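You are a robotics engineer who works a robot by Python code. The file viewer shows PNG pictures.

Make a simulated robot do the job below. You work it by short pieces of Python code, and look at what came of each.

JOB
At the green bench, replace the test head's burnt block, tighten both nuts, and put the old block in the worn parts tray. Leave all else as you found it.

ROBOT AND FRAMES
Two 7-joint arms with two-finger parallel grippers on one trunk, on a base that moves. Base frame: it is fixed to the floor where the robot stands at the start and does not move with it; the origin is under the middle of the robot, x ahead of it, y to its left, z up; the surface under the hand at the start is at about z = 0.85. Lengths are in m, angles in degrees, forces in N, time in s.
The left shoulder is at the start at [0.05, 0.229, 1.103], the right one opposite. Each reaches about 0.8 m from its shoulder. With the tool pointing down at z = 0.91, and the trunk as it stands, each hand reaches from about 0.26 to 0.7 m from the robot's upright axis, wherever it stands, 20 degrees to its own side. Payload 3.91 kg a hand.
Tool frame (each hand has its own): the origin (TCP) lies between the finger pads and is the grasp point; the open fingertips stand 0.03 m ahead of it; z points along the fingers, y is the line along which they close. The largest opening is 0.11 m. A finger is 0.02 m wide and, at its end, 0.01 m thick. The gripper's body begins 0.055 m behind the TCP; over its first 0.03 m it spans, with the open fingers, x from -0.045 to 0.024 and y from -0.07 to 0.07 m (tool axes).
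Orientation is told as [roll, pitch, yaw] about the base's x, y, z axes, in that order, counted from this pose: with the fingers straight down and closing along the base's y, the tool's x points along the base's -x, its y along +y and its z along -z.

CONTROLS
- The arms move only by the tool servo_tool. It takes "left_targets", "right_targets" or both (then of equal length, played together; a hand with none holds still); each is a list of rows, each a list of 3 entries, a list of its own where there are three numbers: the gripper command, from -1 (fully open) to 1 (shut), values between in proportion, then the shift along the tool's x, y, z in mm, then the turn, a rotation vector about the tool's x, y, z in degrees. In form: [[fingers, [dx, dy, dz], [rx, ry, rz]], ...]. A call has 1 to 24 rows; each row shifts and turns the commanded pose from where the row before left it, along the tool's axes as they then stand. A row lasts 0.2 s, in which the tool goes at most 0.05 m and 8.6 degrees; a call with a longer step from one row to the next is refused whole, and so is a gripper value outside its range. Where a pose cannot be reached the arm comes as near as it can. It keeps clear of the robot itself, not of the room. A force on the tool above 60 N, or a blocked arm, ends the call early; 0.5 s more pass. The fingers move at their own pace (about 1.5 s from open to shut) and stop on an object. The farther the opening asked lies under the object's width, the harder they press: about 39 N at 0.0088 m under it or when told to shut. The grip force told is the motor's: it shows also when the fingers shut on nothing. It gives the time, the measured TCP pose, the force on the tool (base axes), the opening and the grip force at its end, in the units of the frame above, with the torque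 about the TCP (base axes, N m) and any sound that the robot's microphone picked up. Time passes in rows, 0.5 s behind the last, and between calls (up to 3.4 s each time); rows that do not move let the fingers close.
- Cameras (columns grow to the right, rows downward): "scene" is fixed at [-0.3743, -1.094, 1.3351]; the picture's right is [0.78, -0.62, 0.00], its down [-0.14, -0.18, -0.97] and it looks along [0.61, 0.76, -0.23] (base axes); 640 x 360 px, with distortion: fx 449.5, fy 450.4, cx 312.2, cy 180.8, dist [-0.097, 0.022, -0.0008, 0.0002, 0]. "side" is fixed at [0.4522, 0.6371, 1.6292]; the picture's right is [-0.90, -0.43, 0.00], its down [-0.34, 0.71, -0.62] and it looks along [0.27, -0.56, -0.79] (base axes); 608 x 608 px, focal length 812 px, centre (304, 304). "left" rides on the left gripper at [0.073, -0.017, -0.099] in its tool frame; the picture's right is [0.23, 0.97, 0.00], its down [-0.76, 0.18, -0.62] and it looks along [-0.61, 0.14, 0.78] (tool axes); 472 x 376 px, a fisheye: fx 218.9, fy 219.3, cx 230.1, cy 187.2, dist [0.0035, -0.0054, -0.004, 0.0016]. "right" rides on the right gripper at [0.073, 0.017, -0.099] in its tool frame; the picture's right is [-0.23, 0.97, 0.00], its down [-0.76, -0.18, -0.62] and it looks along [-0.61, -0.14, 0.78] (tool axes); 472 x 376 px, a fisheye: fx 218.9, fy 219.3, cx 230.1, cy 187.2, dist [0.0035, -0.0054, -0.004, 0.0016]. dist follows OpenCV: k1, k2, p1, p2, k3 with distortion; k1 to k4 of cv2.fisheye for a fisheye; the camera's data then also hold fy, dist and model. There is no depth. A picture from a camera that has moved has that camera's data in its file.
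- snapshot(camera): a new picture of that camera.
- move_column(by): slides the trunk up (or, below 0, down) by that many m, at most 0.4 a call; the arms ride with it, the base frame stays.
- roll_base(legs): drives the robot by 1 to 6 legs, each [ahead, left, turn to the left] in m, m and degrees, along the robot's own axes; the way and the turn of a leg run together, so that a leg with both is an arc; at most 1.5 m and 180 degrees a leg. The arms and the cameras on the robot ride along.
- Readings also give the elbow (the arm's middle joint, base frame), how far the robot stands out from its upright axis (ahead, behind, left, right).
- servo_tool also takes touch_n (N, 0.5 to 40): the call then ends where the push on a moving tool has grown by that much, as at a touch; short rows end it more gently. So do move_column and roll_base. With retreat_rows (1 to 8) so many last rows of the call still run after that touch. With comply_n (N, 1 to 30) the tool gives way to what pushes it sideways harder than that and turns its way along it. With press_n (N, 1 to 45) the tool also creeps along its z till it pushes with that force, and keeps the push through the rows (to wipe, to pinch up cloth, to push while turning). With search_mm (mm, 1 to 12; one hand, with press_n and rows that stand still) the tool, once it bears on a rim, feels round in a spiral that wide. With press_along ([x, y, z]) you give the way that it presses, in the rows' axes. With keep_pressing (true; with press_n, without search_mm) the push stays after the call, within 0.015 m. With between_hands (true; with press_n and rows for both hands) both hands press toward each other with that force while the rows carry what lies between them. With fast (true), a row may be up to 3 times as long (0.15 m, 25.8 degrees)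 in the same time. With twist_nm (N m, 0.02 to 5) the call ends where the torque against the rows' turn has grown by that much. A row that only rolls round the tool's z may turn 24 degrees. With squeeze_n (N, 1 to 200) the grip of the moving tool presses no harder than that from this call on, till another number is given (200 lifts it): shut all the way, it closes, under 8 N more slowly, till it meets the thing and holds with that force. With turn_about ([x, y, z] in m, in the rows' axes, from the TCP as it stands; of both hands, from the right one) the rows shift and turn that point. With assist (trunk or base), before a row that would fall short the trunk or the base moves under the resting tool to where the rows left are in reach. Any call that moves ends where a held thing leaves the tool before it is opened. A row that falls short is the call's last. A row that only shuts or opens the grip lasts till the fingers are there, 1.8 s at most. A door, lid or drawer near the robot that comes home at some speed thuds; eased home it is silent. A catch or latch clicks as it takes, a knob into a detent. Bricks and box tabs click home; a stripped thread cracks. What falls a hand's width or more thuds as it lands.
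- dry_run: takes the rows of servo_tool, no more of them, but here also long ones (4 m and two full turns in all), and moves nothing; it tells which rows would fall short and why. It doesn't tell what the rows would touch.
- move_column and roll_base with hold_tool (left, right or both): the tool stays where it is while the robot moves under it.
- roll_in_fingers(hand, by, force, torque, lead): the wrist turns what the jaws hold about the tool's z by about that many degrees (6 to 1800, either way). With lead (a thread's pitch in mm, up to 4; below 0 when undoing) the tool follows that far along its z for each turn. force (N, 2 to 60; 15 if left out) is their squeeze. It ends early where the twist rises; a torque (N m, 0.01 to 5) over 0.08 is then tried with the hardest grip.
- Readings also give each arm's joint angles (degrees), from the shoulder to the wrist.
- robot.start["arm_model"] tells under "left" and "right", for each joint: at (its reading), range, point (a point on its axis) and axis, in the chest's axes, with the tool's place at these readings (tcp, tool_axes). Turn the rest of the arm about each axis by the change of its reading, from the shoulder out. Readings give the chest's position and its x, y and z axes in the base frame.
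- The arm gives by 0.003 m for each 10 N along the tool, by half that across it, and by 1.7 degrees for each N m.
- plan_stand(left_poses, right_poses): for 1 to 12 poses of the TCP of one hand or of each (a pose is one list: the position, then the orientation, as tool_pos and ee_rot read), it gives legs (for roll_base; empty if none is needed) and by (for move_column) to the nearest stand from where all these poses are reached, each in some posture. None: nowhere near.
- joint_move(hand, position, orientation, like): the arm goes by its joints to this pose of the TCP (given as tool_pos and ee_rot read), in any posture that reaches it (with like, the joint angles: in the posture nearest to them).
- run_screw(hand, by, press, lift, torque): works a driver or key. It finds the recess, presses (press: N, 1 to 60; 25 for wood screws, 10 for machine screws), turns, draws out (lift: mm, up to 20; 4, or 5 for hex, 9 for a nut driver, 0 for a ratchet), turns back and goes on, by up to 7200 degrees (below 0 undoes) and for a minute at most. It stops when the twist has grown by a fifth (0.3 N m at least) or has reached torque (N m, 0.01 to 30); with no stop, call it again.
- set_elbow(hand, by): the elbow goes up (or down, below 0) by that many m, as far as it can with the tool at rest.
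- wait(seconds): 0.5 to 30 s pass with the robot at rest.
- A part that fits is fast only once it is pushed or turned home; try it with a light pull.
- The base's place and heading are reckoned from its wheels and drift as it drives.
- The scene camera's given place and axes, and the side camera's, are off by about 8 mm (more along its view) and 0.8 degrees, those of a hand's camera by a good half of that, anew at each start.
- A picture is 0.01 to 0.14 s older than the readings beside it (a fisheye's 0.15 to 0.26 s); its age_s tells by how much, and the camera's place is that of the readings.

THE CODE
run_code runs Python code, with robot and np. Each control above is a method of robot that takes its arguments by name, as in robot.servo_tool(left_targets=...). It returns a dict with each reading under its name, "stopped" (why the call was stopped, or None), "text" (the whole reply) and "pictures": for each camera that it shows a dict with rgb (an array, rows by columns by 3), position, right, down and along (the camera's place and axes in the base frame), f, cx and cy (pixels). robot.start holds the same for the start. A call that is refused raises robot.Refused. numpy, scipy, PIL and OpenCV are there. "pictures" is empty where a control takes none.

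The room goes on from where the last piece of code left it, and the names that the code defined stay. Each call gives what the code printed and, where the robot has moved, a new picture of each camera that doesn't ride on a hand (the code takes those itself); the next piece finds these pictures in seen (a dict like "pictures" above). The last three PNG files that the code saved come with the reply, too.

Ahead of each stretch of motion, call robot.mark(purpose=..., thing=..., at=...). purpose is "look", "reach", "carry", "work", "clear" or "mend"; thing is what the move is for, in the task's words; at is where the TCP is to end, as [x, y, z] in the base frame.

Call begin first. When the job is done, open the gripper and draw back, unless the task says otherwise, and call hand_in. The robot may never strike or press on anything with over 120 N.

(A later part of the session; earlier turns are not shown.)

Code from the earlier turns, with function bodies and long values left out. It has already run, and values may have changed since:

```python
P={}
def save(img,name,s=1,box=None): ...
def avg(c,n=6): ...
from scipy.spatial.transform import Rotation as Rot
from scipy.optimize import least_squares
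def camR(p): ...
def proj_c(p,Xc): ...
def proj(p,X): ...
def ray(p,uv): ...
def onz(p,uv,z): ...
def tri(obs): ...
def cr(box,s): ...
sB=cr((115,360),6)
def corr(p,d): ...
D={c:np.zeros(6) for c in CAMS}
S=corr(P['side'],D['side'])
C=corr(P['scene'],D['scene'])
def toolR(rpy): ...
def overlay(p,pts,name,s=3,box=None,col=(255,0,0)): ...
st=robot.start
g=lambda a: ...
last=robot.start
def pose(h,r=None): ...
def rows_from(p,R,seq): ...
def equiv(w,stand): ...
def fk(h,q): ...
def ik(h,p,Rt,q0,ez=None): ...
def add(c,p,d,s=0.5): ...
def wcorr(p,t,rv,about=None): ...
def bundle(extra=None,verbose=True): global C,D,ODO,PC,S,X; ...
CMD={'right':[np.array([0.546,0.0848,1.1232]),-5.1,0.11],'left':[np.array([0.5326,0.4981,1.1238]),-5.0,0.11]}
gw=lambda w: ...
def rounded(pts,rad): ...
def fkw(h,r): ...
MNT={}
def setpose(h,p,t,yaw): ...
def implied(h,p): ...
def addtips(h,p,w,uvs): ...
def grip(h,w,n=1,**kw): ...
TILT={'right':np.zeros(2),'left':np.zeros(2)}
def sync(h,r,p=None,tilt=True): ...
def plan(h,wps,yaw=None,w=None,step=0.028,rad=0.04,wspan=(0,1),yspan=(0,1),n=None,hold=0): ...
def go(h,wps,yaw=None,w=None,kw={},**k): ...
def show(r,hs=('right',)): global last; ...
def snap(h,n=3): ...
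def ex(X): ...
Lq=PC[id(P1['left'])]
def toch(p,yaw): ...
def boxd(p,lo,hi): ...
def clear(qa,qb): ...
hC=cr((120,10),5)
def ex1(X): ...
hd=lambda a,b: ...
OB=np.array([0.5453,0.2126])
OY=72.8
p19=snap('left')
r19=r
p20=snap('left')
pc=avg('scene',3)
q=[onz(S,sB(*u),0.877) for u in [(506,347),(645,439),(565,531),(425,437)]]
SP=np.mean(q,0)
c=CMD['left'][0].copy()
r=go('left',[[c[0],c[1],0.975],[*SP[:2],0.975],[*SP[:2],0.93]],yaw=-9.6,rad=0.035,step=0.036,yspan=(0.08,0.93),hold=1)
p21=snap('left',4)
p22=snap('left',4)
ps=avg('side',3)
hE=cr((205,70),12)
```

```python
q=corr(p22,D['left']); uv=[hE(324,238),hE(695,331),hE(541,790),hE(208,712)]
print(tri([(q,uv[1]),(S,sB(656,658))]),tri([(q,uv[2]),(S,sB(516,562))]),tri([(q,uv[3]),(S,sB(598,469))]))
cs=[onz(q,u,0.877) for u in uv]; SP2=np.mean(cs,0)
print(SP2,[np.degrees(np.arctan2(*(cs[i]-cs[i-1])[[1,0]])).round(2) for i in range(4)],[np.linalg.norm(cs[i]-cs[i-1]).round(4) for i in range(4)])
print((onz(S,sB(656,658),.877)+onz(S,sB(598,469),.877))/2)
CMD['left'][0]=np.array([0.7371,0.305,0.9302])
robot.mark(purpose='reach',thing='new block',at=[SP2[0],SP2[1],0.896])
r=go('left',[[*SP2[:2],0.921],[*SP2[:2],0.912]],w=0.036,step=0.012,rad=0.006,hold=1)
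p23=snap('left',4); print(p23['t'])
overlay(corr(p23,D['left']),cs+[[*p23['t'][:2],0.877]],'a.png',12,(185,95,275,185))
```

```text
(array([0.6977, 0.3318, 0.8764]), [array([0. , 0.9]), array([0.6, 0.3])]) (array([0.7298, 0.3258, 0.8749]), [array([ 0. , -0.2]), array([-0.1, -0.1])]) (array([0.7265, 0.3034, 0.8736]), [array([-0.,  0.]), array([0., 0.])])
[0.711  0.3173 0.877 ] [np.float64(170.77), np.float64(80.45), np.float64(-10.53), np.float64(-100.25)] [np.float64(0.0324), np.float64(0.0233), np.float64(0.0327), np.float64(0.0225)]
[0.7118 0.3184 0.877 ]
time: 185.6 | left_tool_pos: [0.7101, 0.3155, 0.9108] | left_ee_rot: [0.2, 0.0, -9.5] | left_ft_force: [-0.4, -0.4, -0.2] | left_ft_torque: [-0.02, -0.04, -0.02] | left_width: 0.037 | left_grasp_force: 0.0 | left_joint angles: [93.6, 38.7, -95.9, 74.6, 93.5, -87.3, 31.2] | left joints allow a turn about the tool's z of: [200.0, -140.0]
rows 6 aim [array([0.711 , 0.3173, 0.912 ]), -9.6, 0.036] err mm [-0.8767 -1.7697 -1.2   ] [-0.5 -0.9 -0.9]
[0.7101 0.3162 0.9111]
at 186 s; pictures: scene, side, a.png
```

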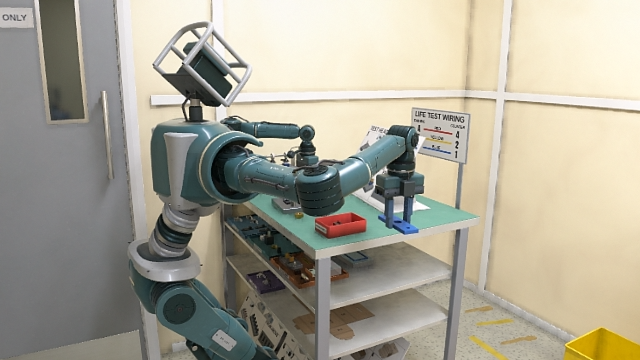

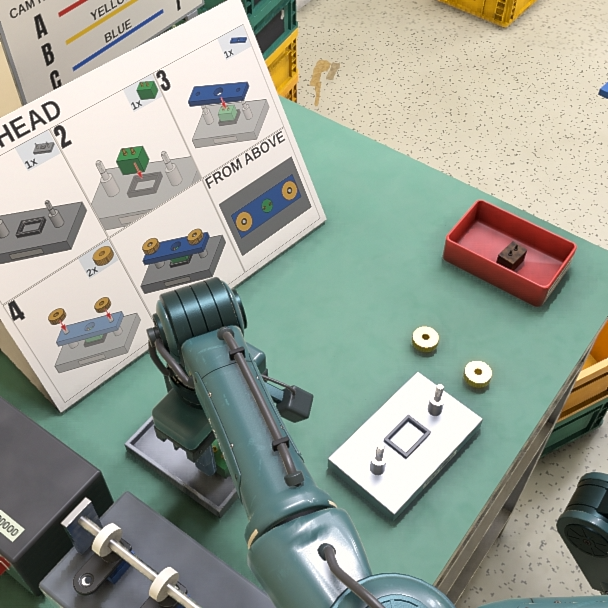

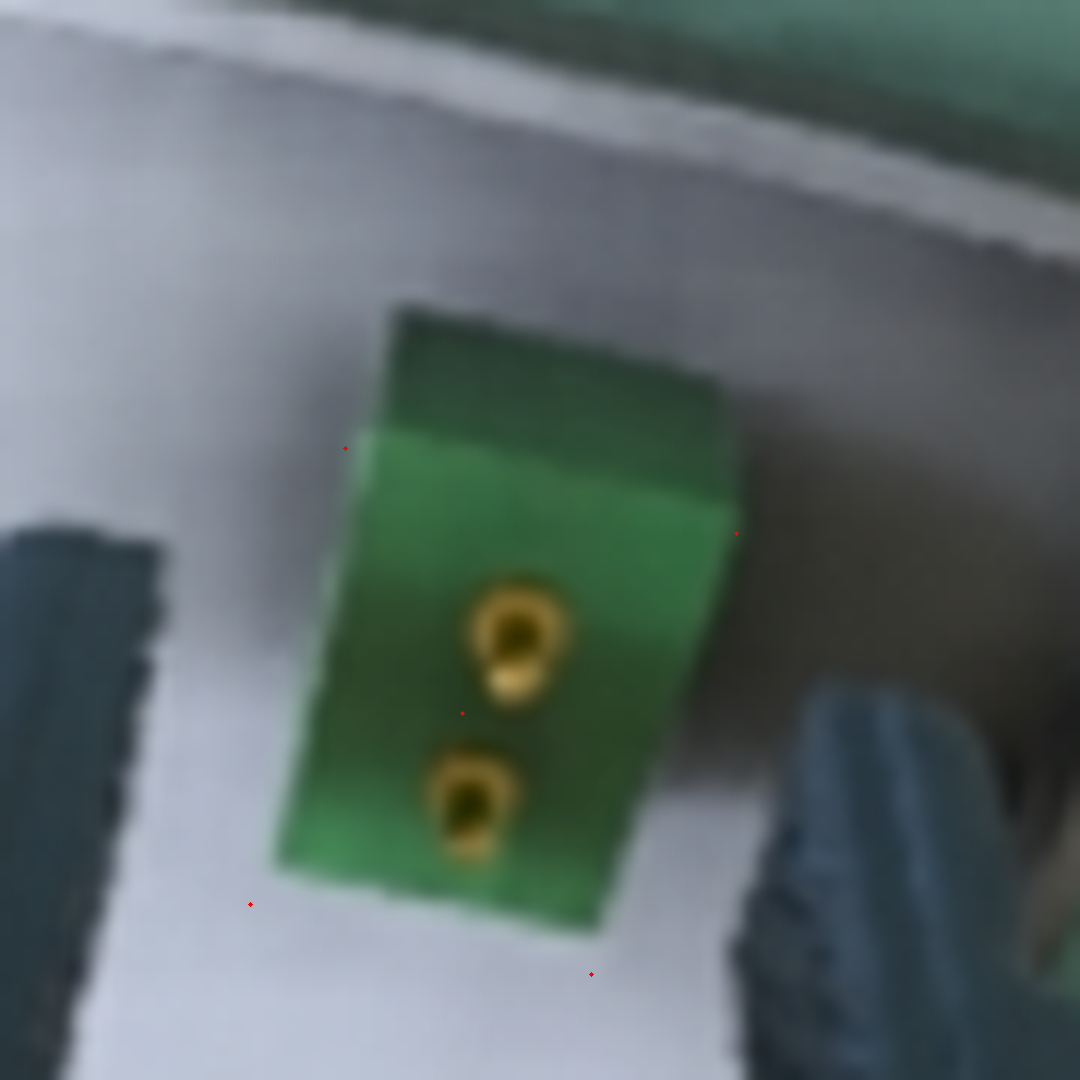

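```python
hF=cr((185,95),12)
def toolcam(h):
    p=dict(P[h]); p['position']=MNT[h][0].copy(); p['right'],p['down'],p['along']=MNT[h][1].T; return corr(p,D[h])
def fitblock(uv,z=None):
    tc=toolcam('left'); B=np.array([[16,-11,0],[16,11,0],[-16,11,0],[-16,-11,0],[16,-11,22],[16,11,22]])[:len(uv)]/1000
    f=lambda x:np.r_[(proj(tc,B@Rot.from_rotvec([0,0,x[3]]).as_matrix().T+x[:3])-np.array(uv)).ravel(),0 if z is None else (x[2]-z)*1e4]
    s=least_squares(f,[0,0,0.03,0],x_scale=1e-3); return s.x[:3]*1000,np.degrees(s.x[3]),np.abs(s.fun).max()
uv=[hF(363,422),hF(742,503),hF(600,937),hF(271,867),hF(395,300),hF(727,380)]
print(fitblock(uv),fitblock(uv,0.9111-0.875))
q=corr(p23,D['left']); c1=np.mean([onz(q,u,0.875) for u in uv[:4]],0); print(c1)
CMD['left'][0]=np.array([0.7104,0.3165,0.9114])
r=go('left',[[c1[0],c1[1],0.8937]],yaw=-9.8,w=0.032,step=0.008,hold=1)
assert abs(r['left_ft_force'][2])<3
r=grip('left',0,3)
p24=snap('left',4); print(p24['t'])
save(g(p24['rgb']),'a.png',12,(185,110,275,200)); save(g(p20['rgb']),'b.png',12,(185,110,275,200))
```

```text
(array([ 0.1014,  1.7649, 36.805 ]), np.float64(0.7121150020115791), np.float64(1.0151523695332116)) (array([ 0.439 ,  1.6938, 36.1012]), np.float64(0.7117355999860954), np.float64(0.9627689423564192))
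[0.7097 0.318  0.875 ]
time: 186.7 | left_tool_pos: [0.7086, 0.321, 0.8943] | left_ee_rot: [0.3, 0.0, -9.5] | left_ft_force: [-0.8, 0.3, -0.4] | left_ft_torque: [-0.04, 0.01, -0.02] | left_width: 0.0337 | left_grasp_force: 0.0 | left_joint angles: [91.9, 39.1, -96.1, 74.9, 92.6, -85.7, 31.1] | left joints allow a turn about the tool's z of: [200.0, -140.0]
rows 5 aim [array([0.7097, 0.318 , 0.8937]), -9.8, 0.032] err mm [-1.0895  3.0244  0.6   ] [-0.3  0.5  1.2]
time: 187.9 | left_tool_pos: [0.7085, 0.321, 0.8943] | left_ee_rot: [0.3, 0.0, -9.5] | left_ft_force: [0.0, -0.3, -0.5] | left_mean force: [-0.02, -0.08, -0.08] | left_ft_torque: [0.0, 0.02, 0.0] | left_width: 0.0208 | left_grasp_force: 38.8 | left_joint angles: [91.9, 39.1, -96.1, 74.9, 92.5, -85.7, 31.1] | left joints allow a turn about the tool's z of: [200.0, -140.0]
[0.7084 0.3191 0.8945]
at 188 s; pictures: scene, side, a.png, b.png
```

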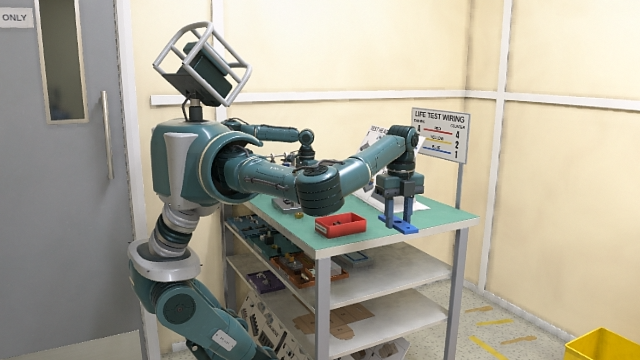

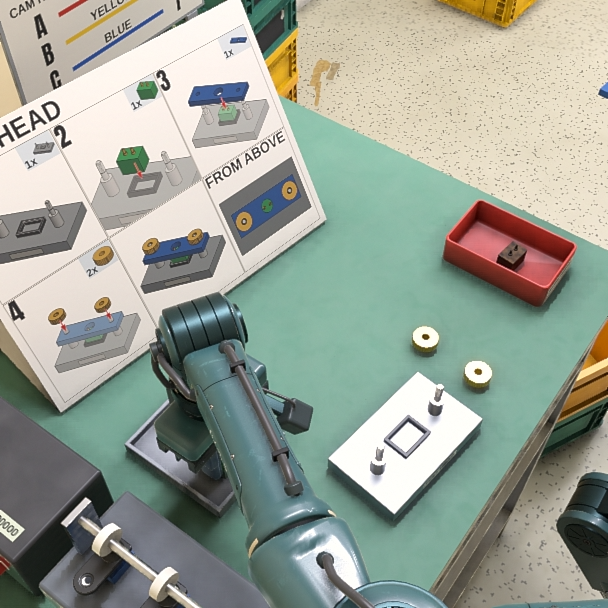

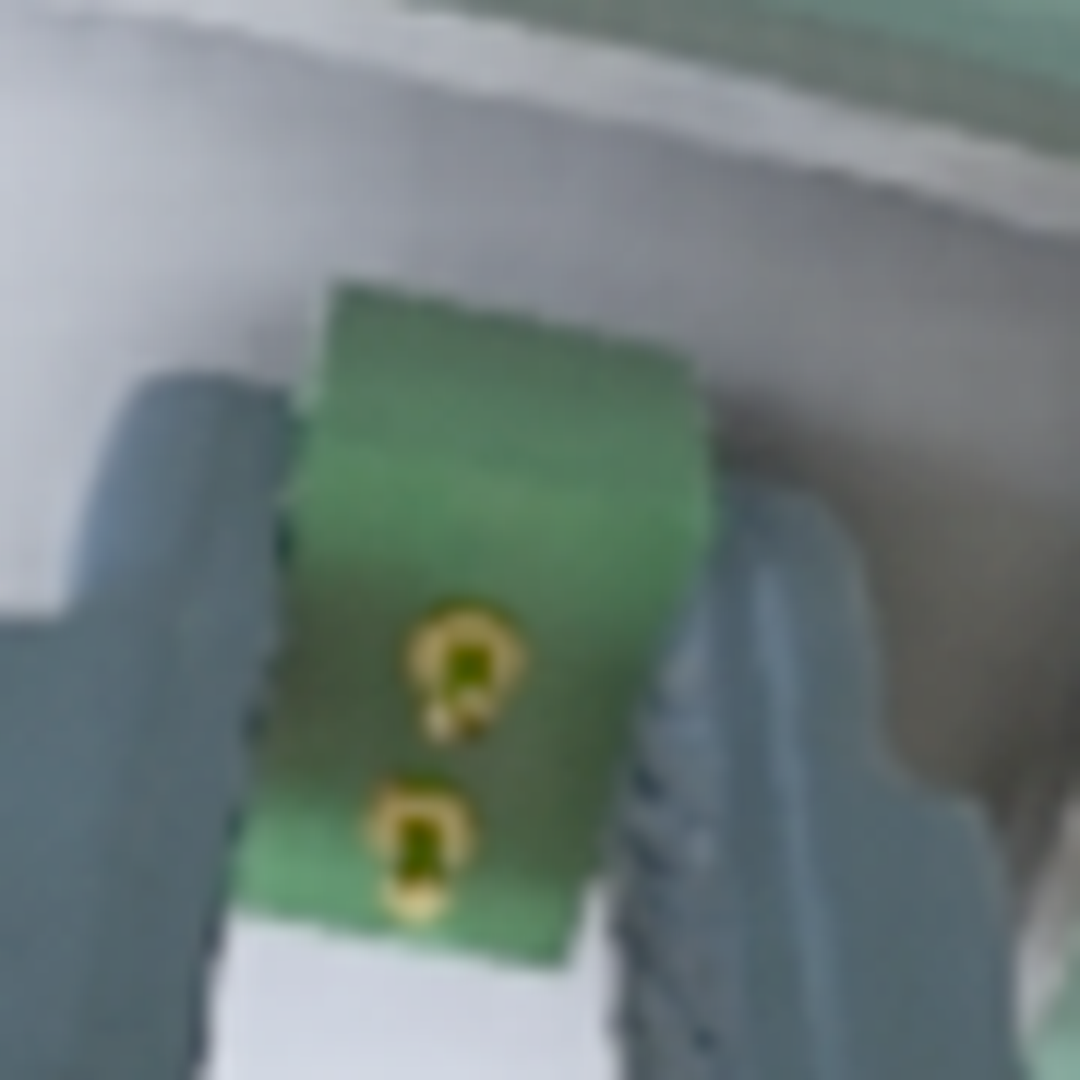

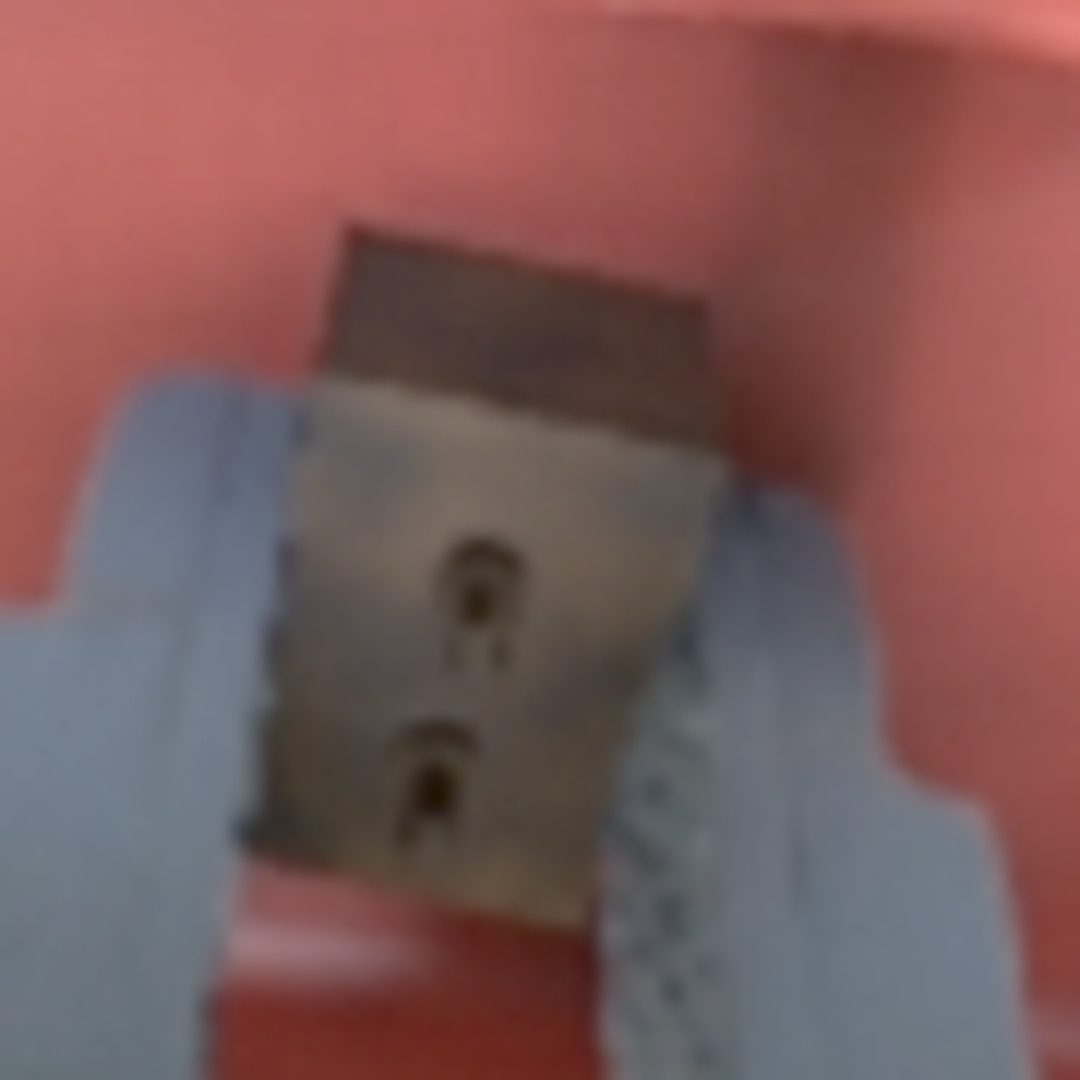

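```python
hG=cr((185,110),12)
uvn=[hG(303,443),hG(718,518),hG(568,972),hG(225,910),hG(331,280),hG(694,359)]
uvo=[hG(315,372),hG(730,456),hG(585,927),hG(232,850),hG(347,224),hG(708,302)]
print(fitblock(uvn),fitblock(uvn,0.8943-0.875)); print(fitblock(uvo),fitblock(uvo,0.9093-0.8907))
bo=fitblock(uvn,0.8943-0.875)[0]/1000; bo[1]=0
TS=OB-(toolR([0,0,OY])@np.array([bo[0],0,0]))[:2]; print(TS)
CMD['left'][0]=np.array([0.7087,0.3188,0.8943]); CMD['left'][1]=-9.7
c=CMD['left'][0]
robot.mark(purpose='carry',thing='new block',at=[*TS,0.910])
r=go('left',[[c[0],c[1],0.975],[*TS,0.992],[*TS,0.925]],yaw=OY,rad=0.028,step=0.03,yspan=(0.06,0.85),hold=2)
p25=snap('left',4); print(p25['t'])
overlay(corr(p25,D['left']),[X[k] for k in X if k[0] in 'sb' and k[:3]!='bar'],'a.png',5,(120,10,340,250))
save(g(p25['rgb']),'b.png',12,(185,100,275,200))
```

```text
(array([-4.0407,  0.474 , 19.0432]), np.float64(-0.6885057147373669), np.float64(0.8465177342830259)) (array([-4.187 ,  0.5005, 19.2994]), np.float64(-0.6882253144394068), np.float64(0.8161100041981797))
(array([-0.3074,  0.3696, 19.5576]), np.float64(-0.45844349226478076), np.float64(0.8059220926732564)) (array([ 0.2097,  0.2718, 18.6024]), np.float64(-0.45946490862919176), np.float64(0.9188160825700038))
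[0.5441 0.2086]
time: 191.4 | left_tool_pos: [0.5411, 0.2083, 0.9253] | left_ee_rot: [-0.2, -0.1, 72.8] | left_ft_force: [0.3, -0.8, 0.0] | left_mean force: [0.07, -0.22, -0.4] | left_ft_torque: [0.03, 0.01, 0.0] | left_width: 0.0208 | left_grasp_force: 39.8 | left_joint angles: [100.1, 39.0, -99.0, 114.0, 95.9, -84.5, 151.7] | left joints allow a turn about the tool's z of: [320.0, -20.0]
rows 17 aim [array([0.5441, 0.2086, 0.925 ]), 72.8, 0] err mm [-2.9619 -0.3003  0.3   ] [-1.1 -0.5  0.2]
[0.5419 0.208  0.9252]
at 191 s; pictures: scene, side, a.png, b.png
```

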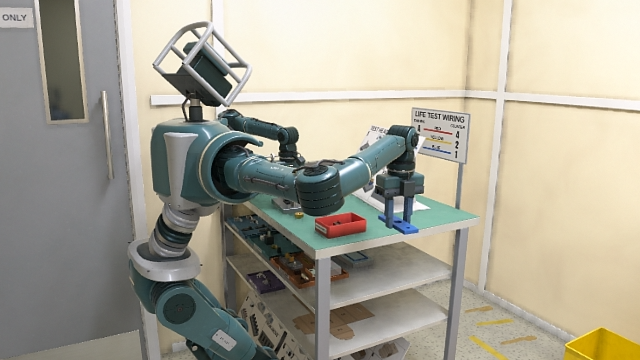

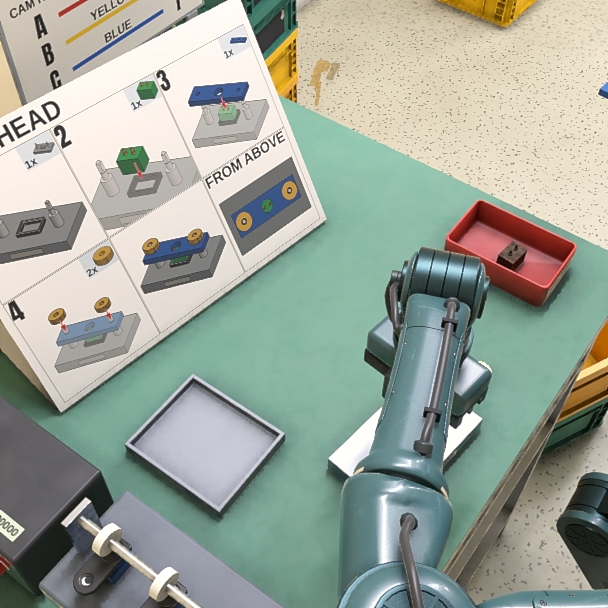

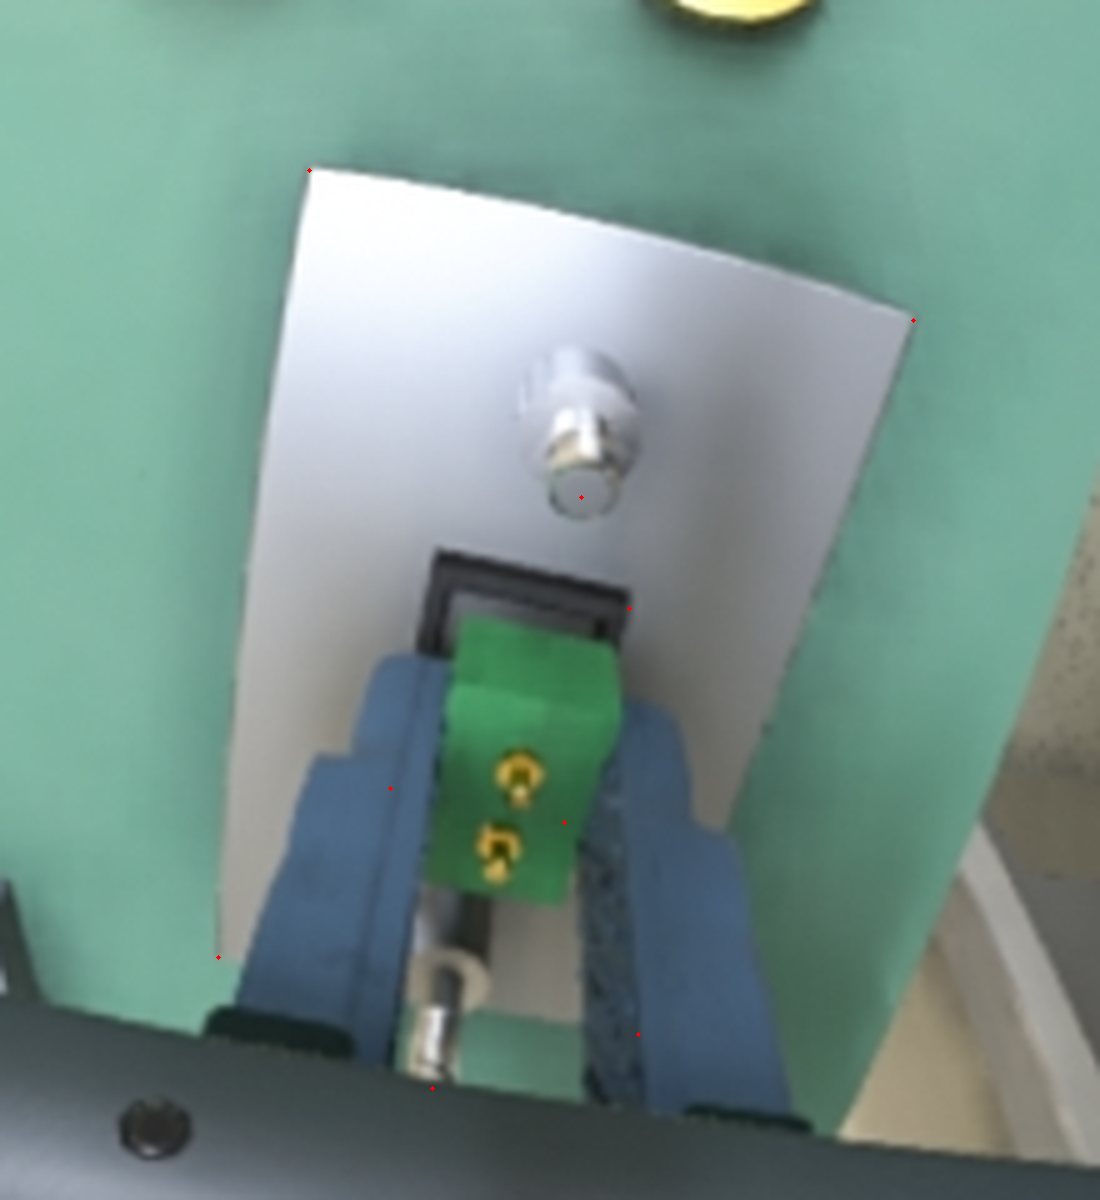

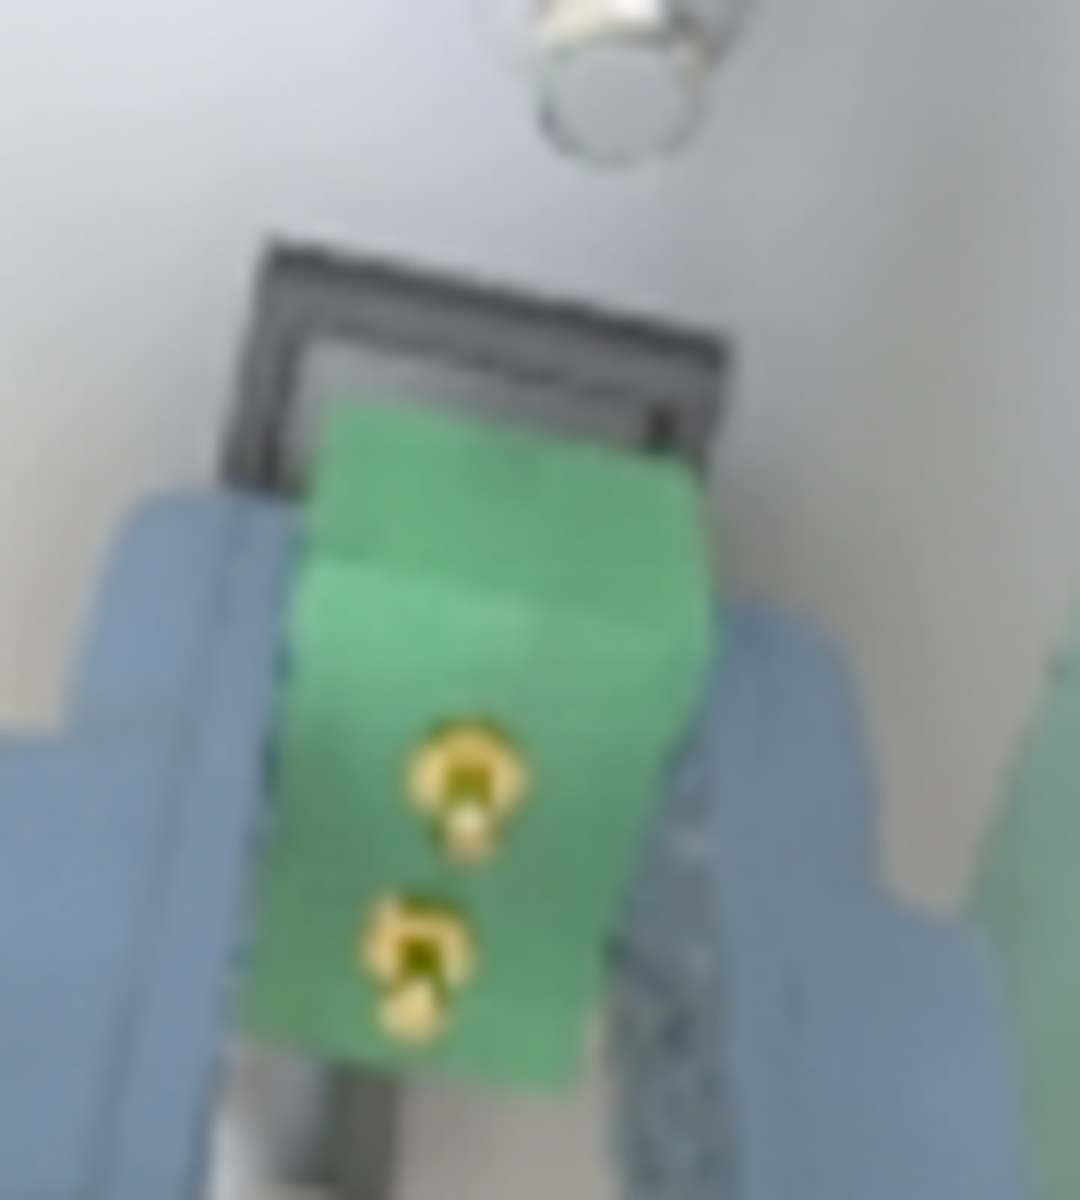

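```python
def locate(h,p,d,z=None):
    # tool pose (x,y,z,yaw) from known points in a hand picture
    def f(x):
        q=corr(setpose(h,dict(p),x[:3],x[3]),D[h])
        return np.r_[(proj(q,np.array([X[k] for k in d]))-np.array(list(d.values()))).ravel()/0.4,(x[2]-p['t'][2])/0.0005,(x[3]-p['yaw'])/0.15]
    s=least_squares(f,[*p['t'],p['yaw']],x_scale=[1e-3]*3+[0.1]); return s.x,np.abs(s.fun).max().round(1)
print(locate('left',p25,{'baseFR':hC(309,167),'baseNR':hC(914,318),'studR':hC(583,492),'baseFL':hC(217,958)}))
print(locate('left',p19,{'baseFR':hC(302,131),'baseNR':hC(971,303),'studR':hC(614,491)}))
TS=np.array([0.5444,0.2086])
CMD['left'][0]=np.array([0.5425,0.2082,0.9251])
r=go('left',[[*TS,0.9195]],step=0.004,hold=2)
p26=snap('left',4); print(p26['t'])
overlay(corr(p26,D['left']),[X[k] for k in X if k[0] in 'sb' and k[:3]!='bar'],'a.png',5,(120,10,340,250))
save(g(p26['rgb']),'b.png',12,(185,100,275,200))
```

```text
(array([ 0.5422,  0.2085,  0.925 , 72.7726]), np.float64(0.8))
(array([ 0.5451,  0.2135,  0.9094, 72.6673]), np.float64(0.8))
time: 192.5 | left_tool_pos: [0.5469, 0.2095, 0.9194] | left_ee_rot: [-0.1, -0.1, 72.8] | left_ft_force: [-0.4, -0.5, -0.4] | left_mean force: [-0.22, 0.0, -0.12] | left_ft_torque: [-0.04, 0.03, -0.02] | left_width: 0.0208 | left_grasp_force: 39.0 | left_joint angles: [99.4, 38.7, -99.3, 113.1, 95.3, -84.0, 151.1] | left joints allow a turn about the tool's z of: [320.0, -20.0]
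rows 5 aim [array([0.5444, 0.2086, 0.9195]), 72.8, 0] err mm [ 2.5  0.9 -0.1] [ 2.4 -1.3  0.2]
[0.5467 0.2083 0.9191]
at 193 s; pictures: scene, side, a.png, b.png
```

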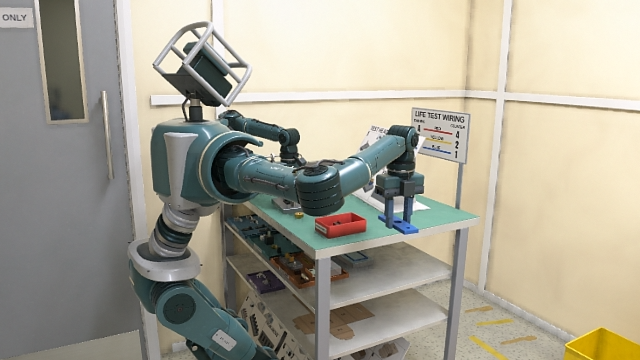

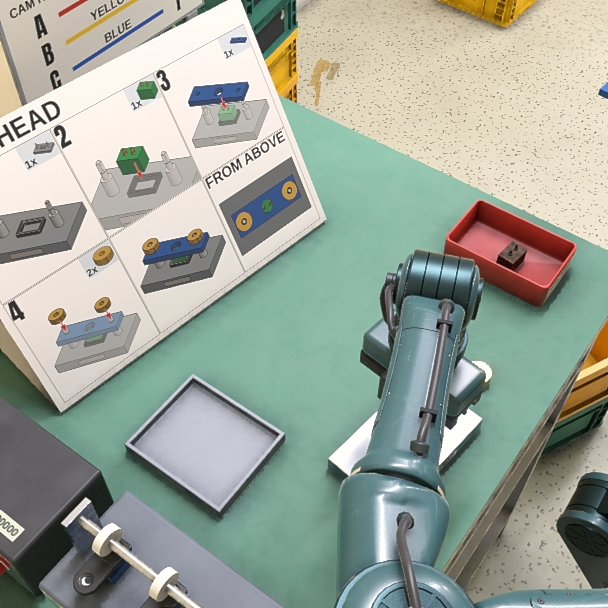

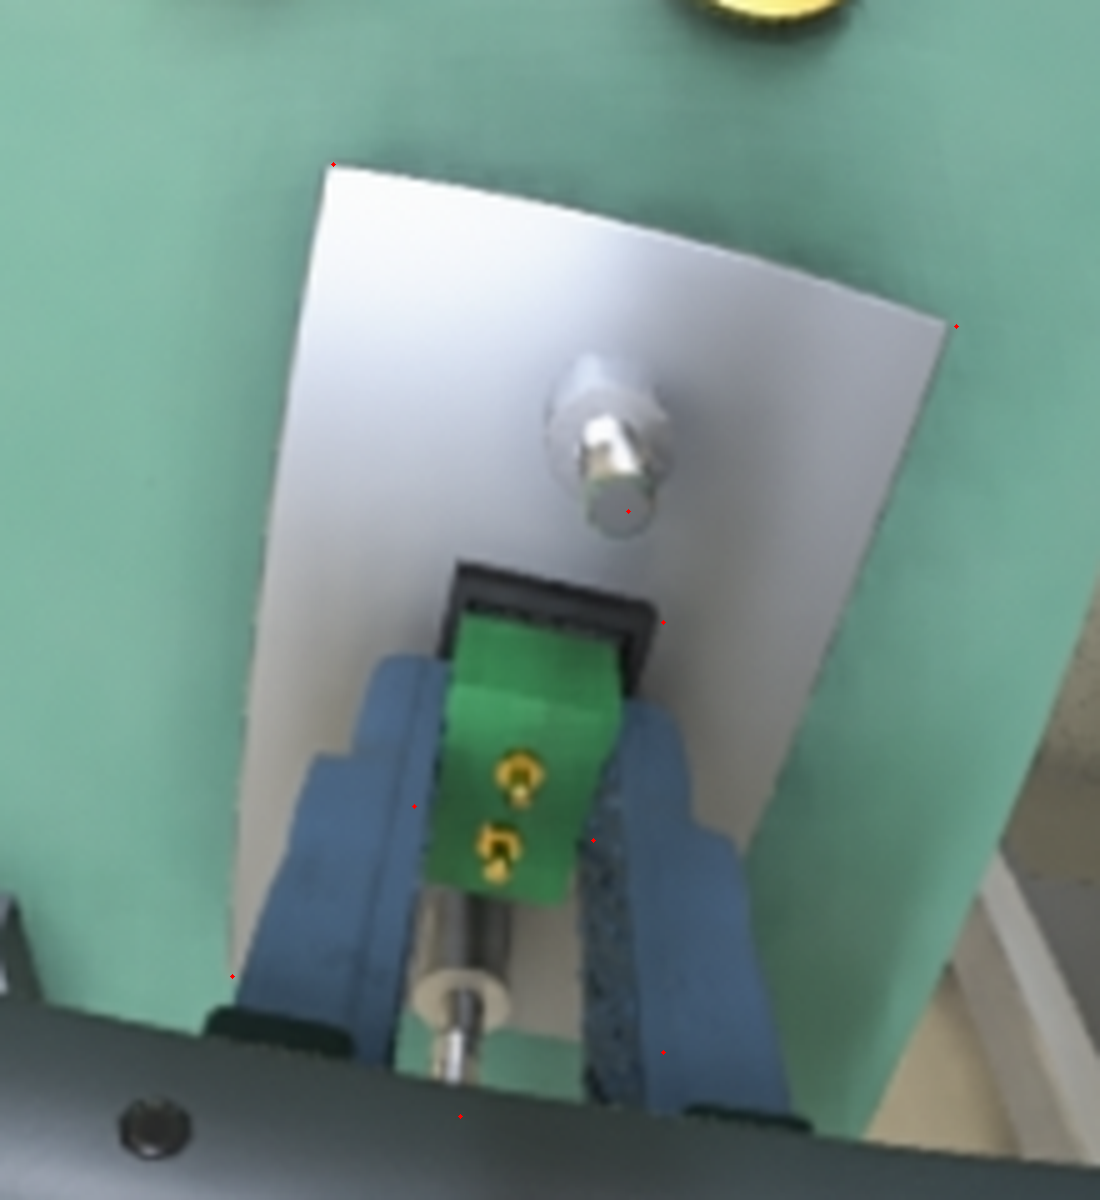

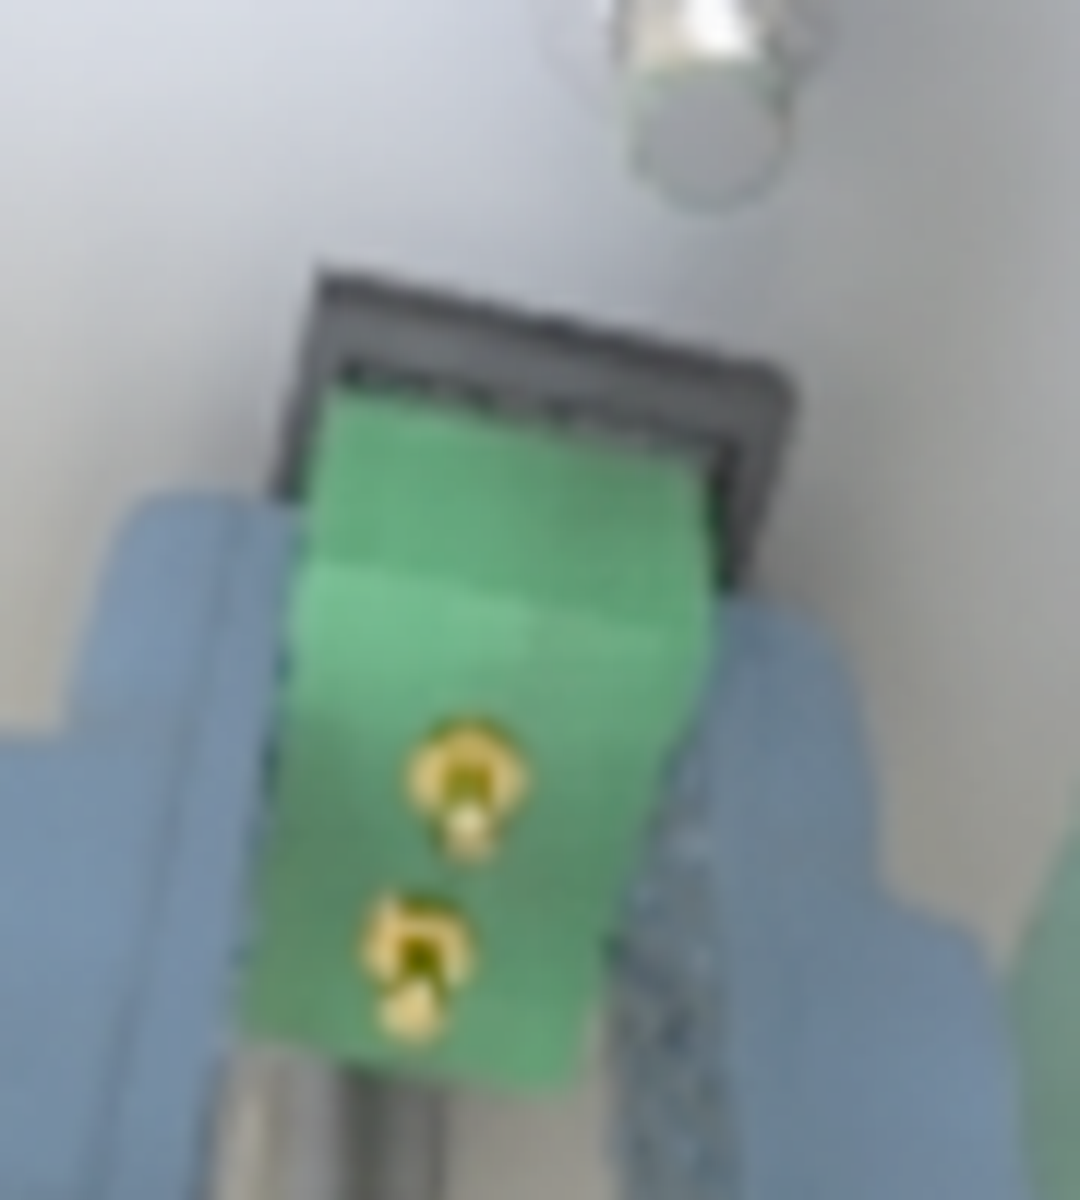

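```python
x_,e=locate('left',p26,{'baseFR':hC(328,164),'baseNR':hC(949,322),'studR':hC(620,508)}); print(x_,e)
CMD['left'][0]=np.array([x_[0],x_[1],0.9193])
robot.mark(purpose='work',thing='new block',at=[*TS,0.910])
r=go('left',[[*TS,0.9185],[*TS,0.907]],step=0.002,rad=0.0005,kw=dict(touch_n=4))
p27=snap('left',4); print(p27['t'])
overlay(corr(p27,D['left']),[X[k] for k in X if k[0] in 'sbo' and k[:3]!='bar'],'a.png',5,(120,10,340,250))
save(g(p27['rgb']),'b.png',12,(185,100,275,200))
```

```text
[ 0.5459  0.2086  0.9193 72.7389] 0.9
time: 194.2 | left_tool_pos: [0.5443, 0.2082, 0.9142] | left_ee_rot: [-0.1, -0.1, 72.8] | left_ft_force: [-0.2, 1.1, 0.6] | left_ft_torque: [0.01, 0.05, 0.02] | left_width: 0.0208 | left_grasp_force: 39.3 | left_joint angles: [98.8, 38.8, -99.6, 113.4, 94.5, -83.6, 151.4] | left joints allow a turn about the tool's z of: [320.0, -20.0] | stopped in row 6 (left hand): the force on the tool changed by as much as was asked; the commanded pose now lies on the row's line, as far along as the tool got
rows 8 aim [array([0.5444, 0.2086, 0.907 ]), 72.8, 0] err mm [-0.1 -0.4  7.2] [ 1.4 -0.5  7.2]
[0.545  0.2081 0.9141]
at 194 s; pictures: scene, side, a.png, b.png
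```

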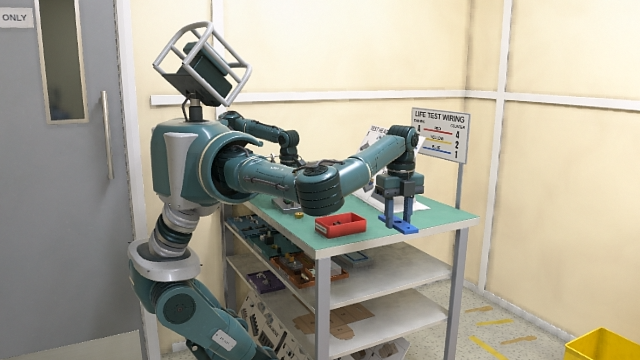

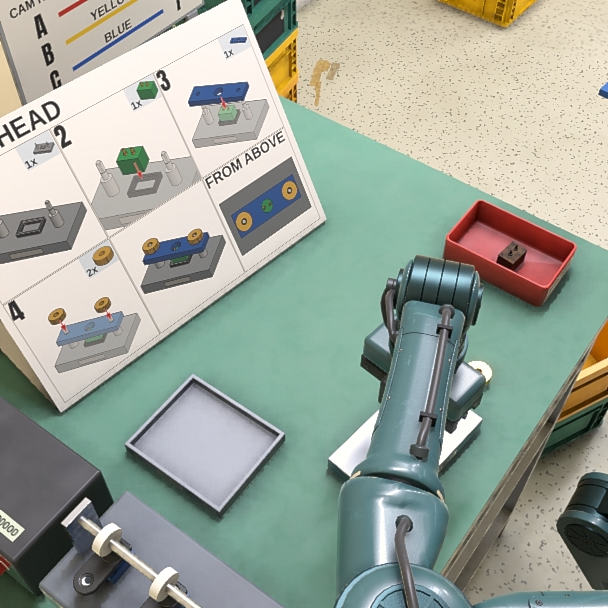

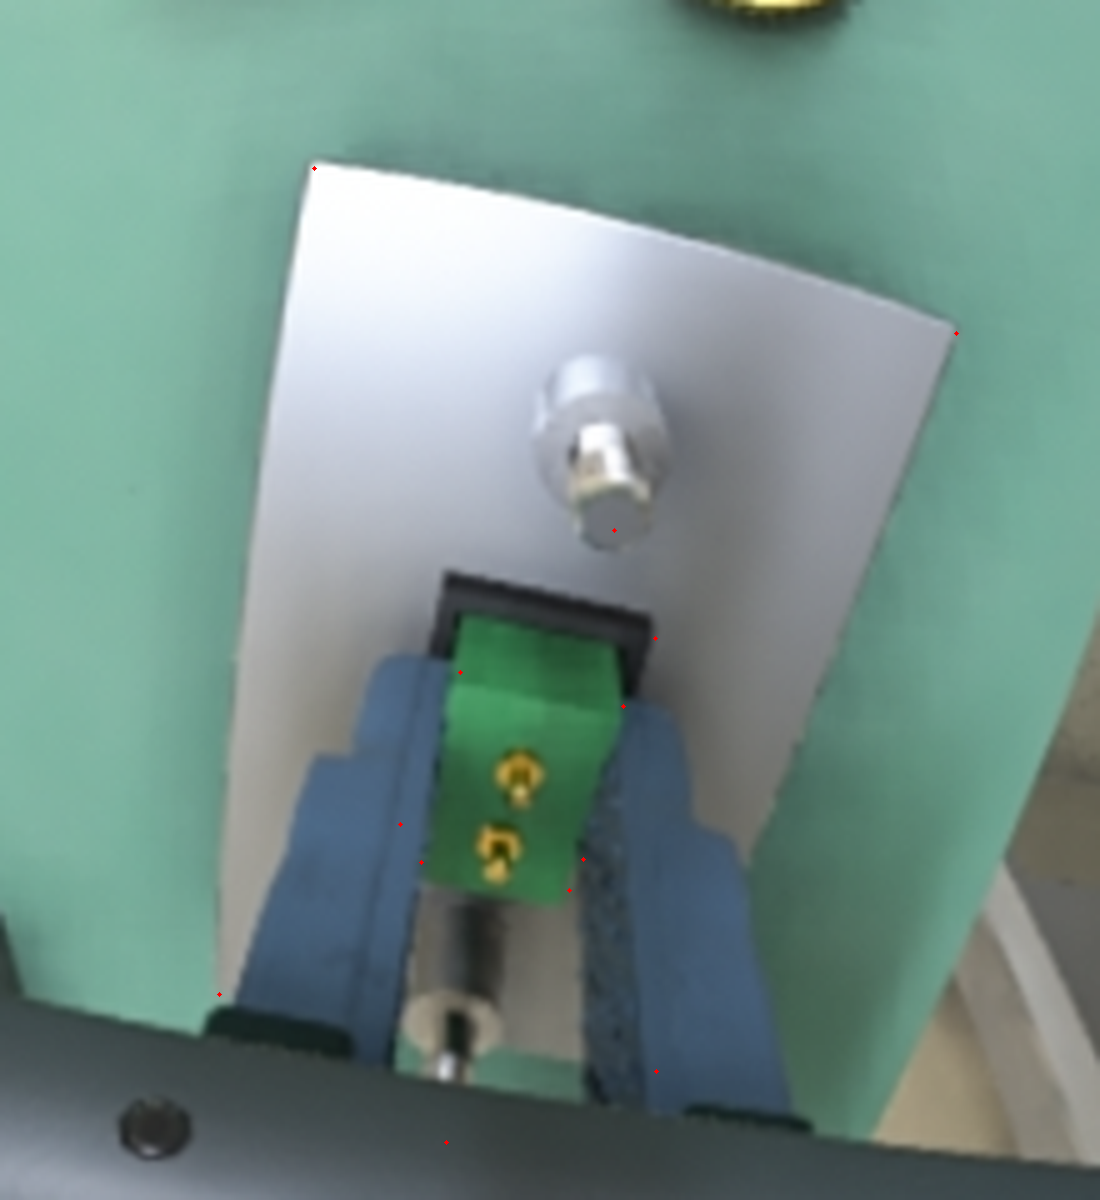

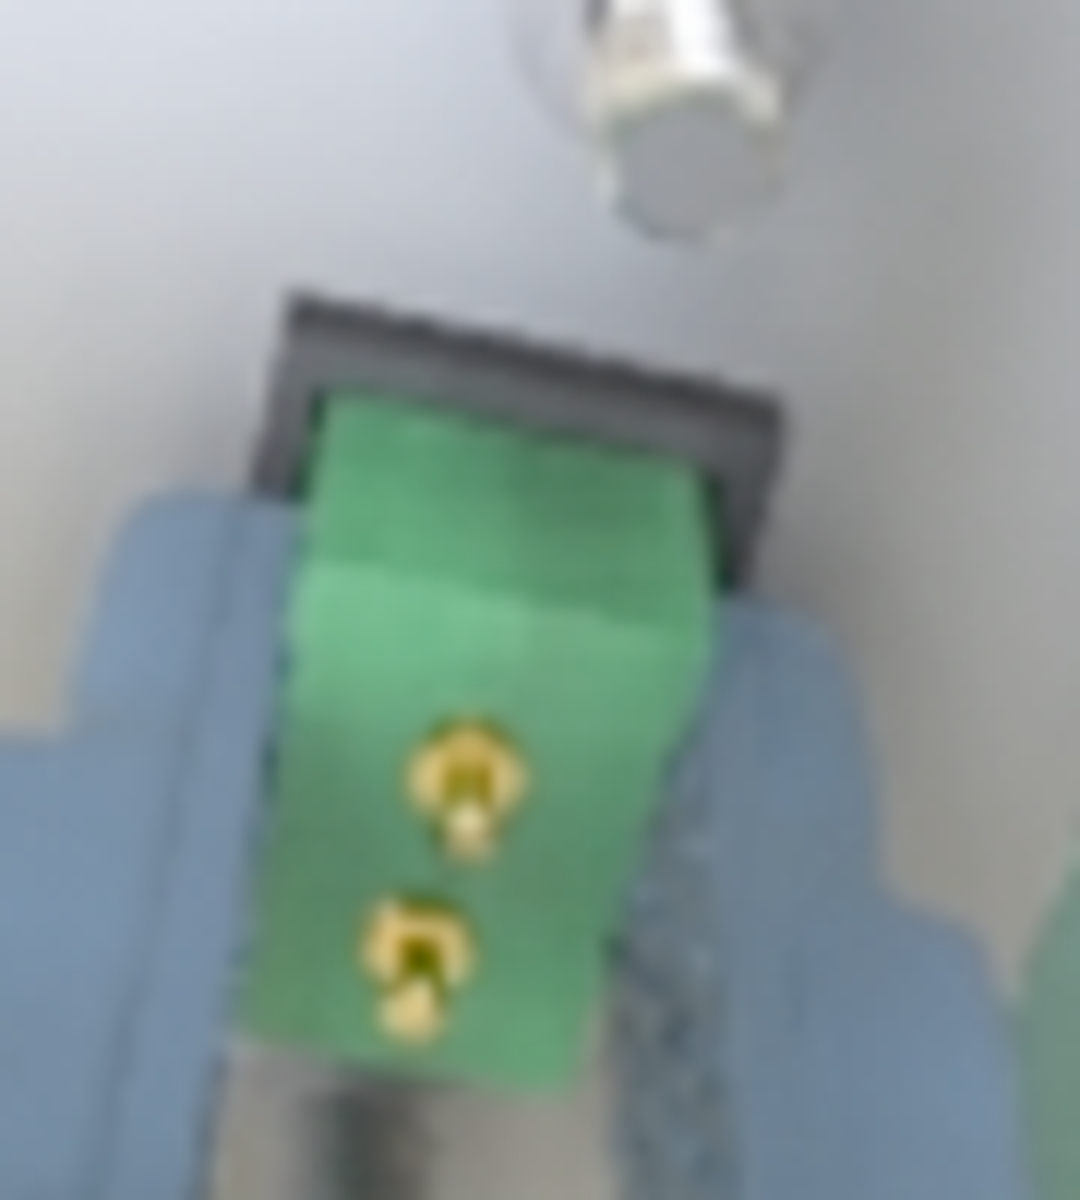

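```python
hH=cr((185,100),12)
x27,e=locate('left',p27,{'baseFR':hC(313,161),'baseNR':hC(957,327),'studR':hC(612,519)}); print(x27,e)
x25=np.array([0.5422,0.2085,0.925,72.77]); x26=x_
Rs=toolR([0,0,OY]); sc0=np.array([*OB,0])
def camat(p,x): return corr(setpose('left',dict(p),x[:3],x[3]),D['left'])
for z in [0.873,0.875]:
  for p,x,us in [(p25,x25,[(290,318),(684,402)]),(p26,x26,[(340,355),(744,440)])]:
    print(z,[(Rs.T@(onz(camat(p,x),hH(*u),z)-sc0))[:2]*1000 for u in us])
q=camat(p27,x27); zb_=x27[2]-0.0412
print('block bottom',zb_,[(Rs.T@(onz(q,hH(*u),zb_)-sc0))[:2]*1000 for u in [(330,392),(698,466)]])
print('block top',[(Rs.T@(onz(q,hH(*u),zb_+.022)-sc0))[:2]*1000 for u in [(303,560),(718,636),(572,1095),(228,1030)]])
overlay(camat(p27,x27),[],'a.png',16,(200,120,260,155)); save(g(p19['rgb']),'b.png',16,(200,115,260,150)); save(ps['rgb'],'c.png',16,(378,408,440,465))
```

```text
[ 0.5449  0.2092  0.9141 72.8277] 0.7
0.873 [array([ 16.5237, -12.815 ]), array([16.5248, 13.219 ])]
0.873 [array([ 15.9451, -12.71  ]), array([16.0888, 13.219 ])]
0.875 [array([ 17.3736, -12.8013]), array([17.3746, 12.9009])]
0.875 [array([ 16.8187, -12.7422]), array([16.9605, 12.8437])]
block bottom 0.87290152440569 [array([ 15.3816, -11.8107]), array([15.7013, 11.0931])]
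block top [array([ 15.4255, -11.6761]), array([16.0578, 11.0168]), array([-16.8387,  10.9802]), array([-16.7934, -10.3454])]
at 194 s; pictures: a.png, b.png, c.png
```

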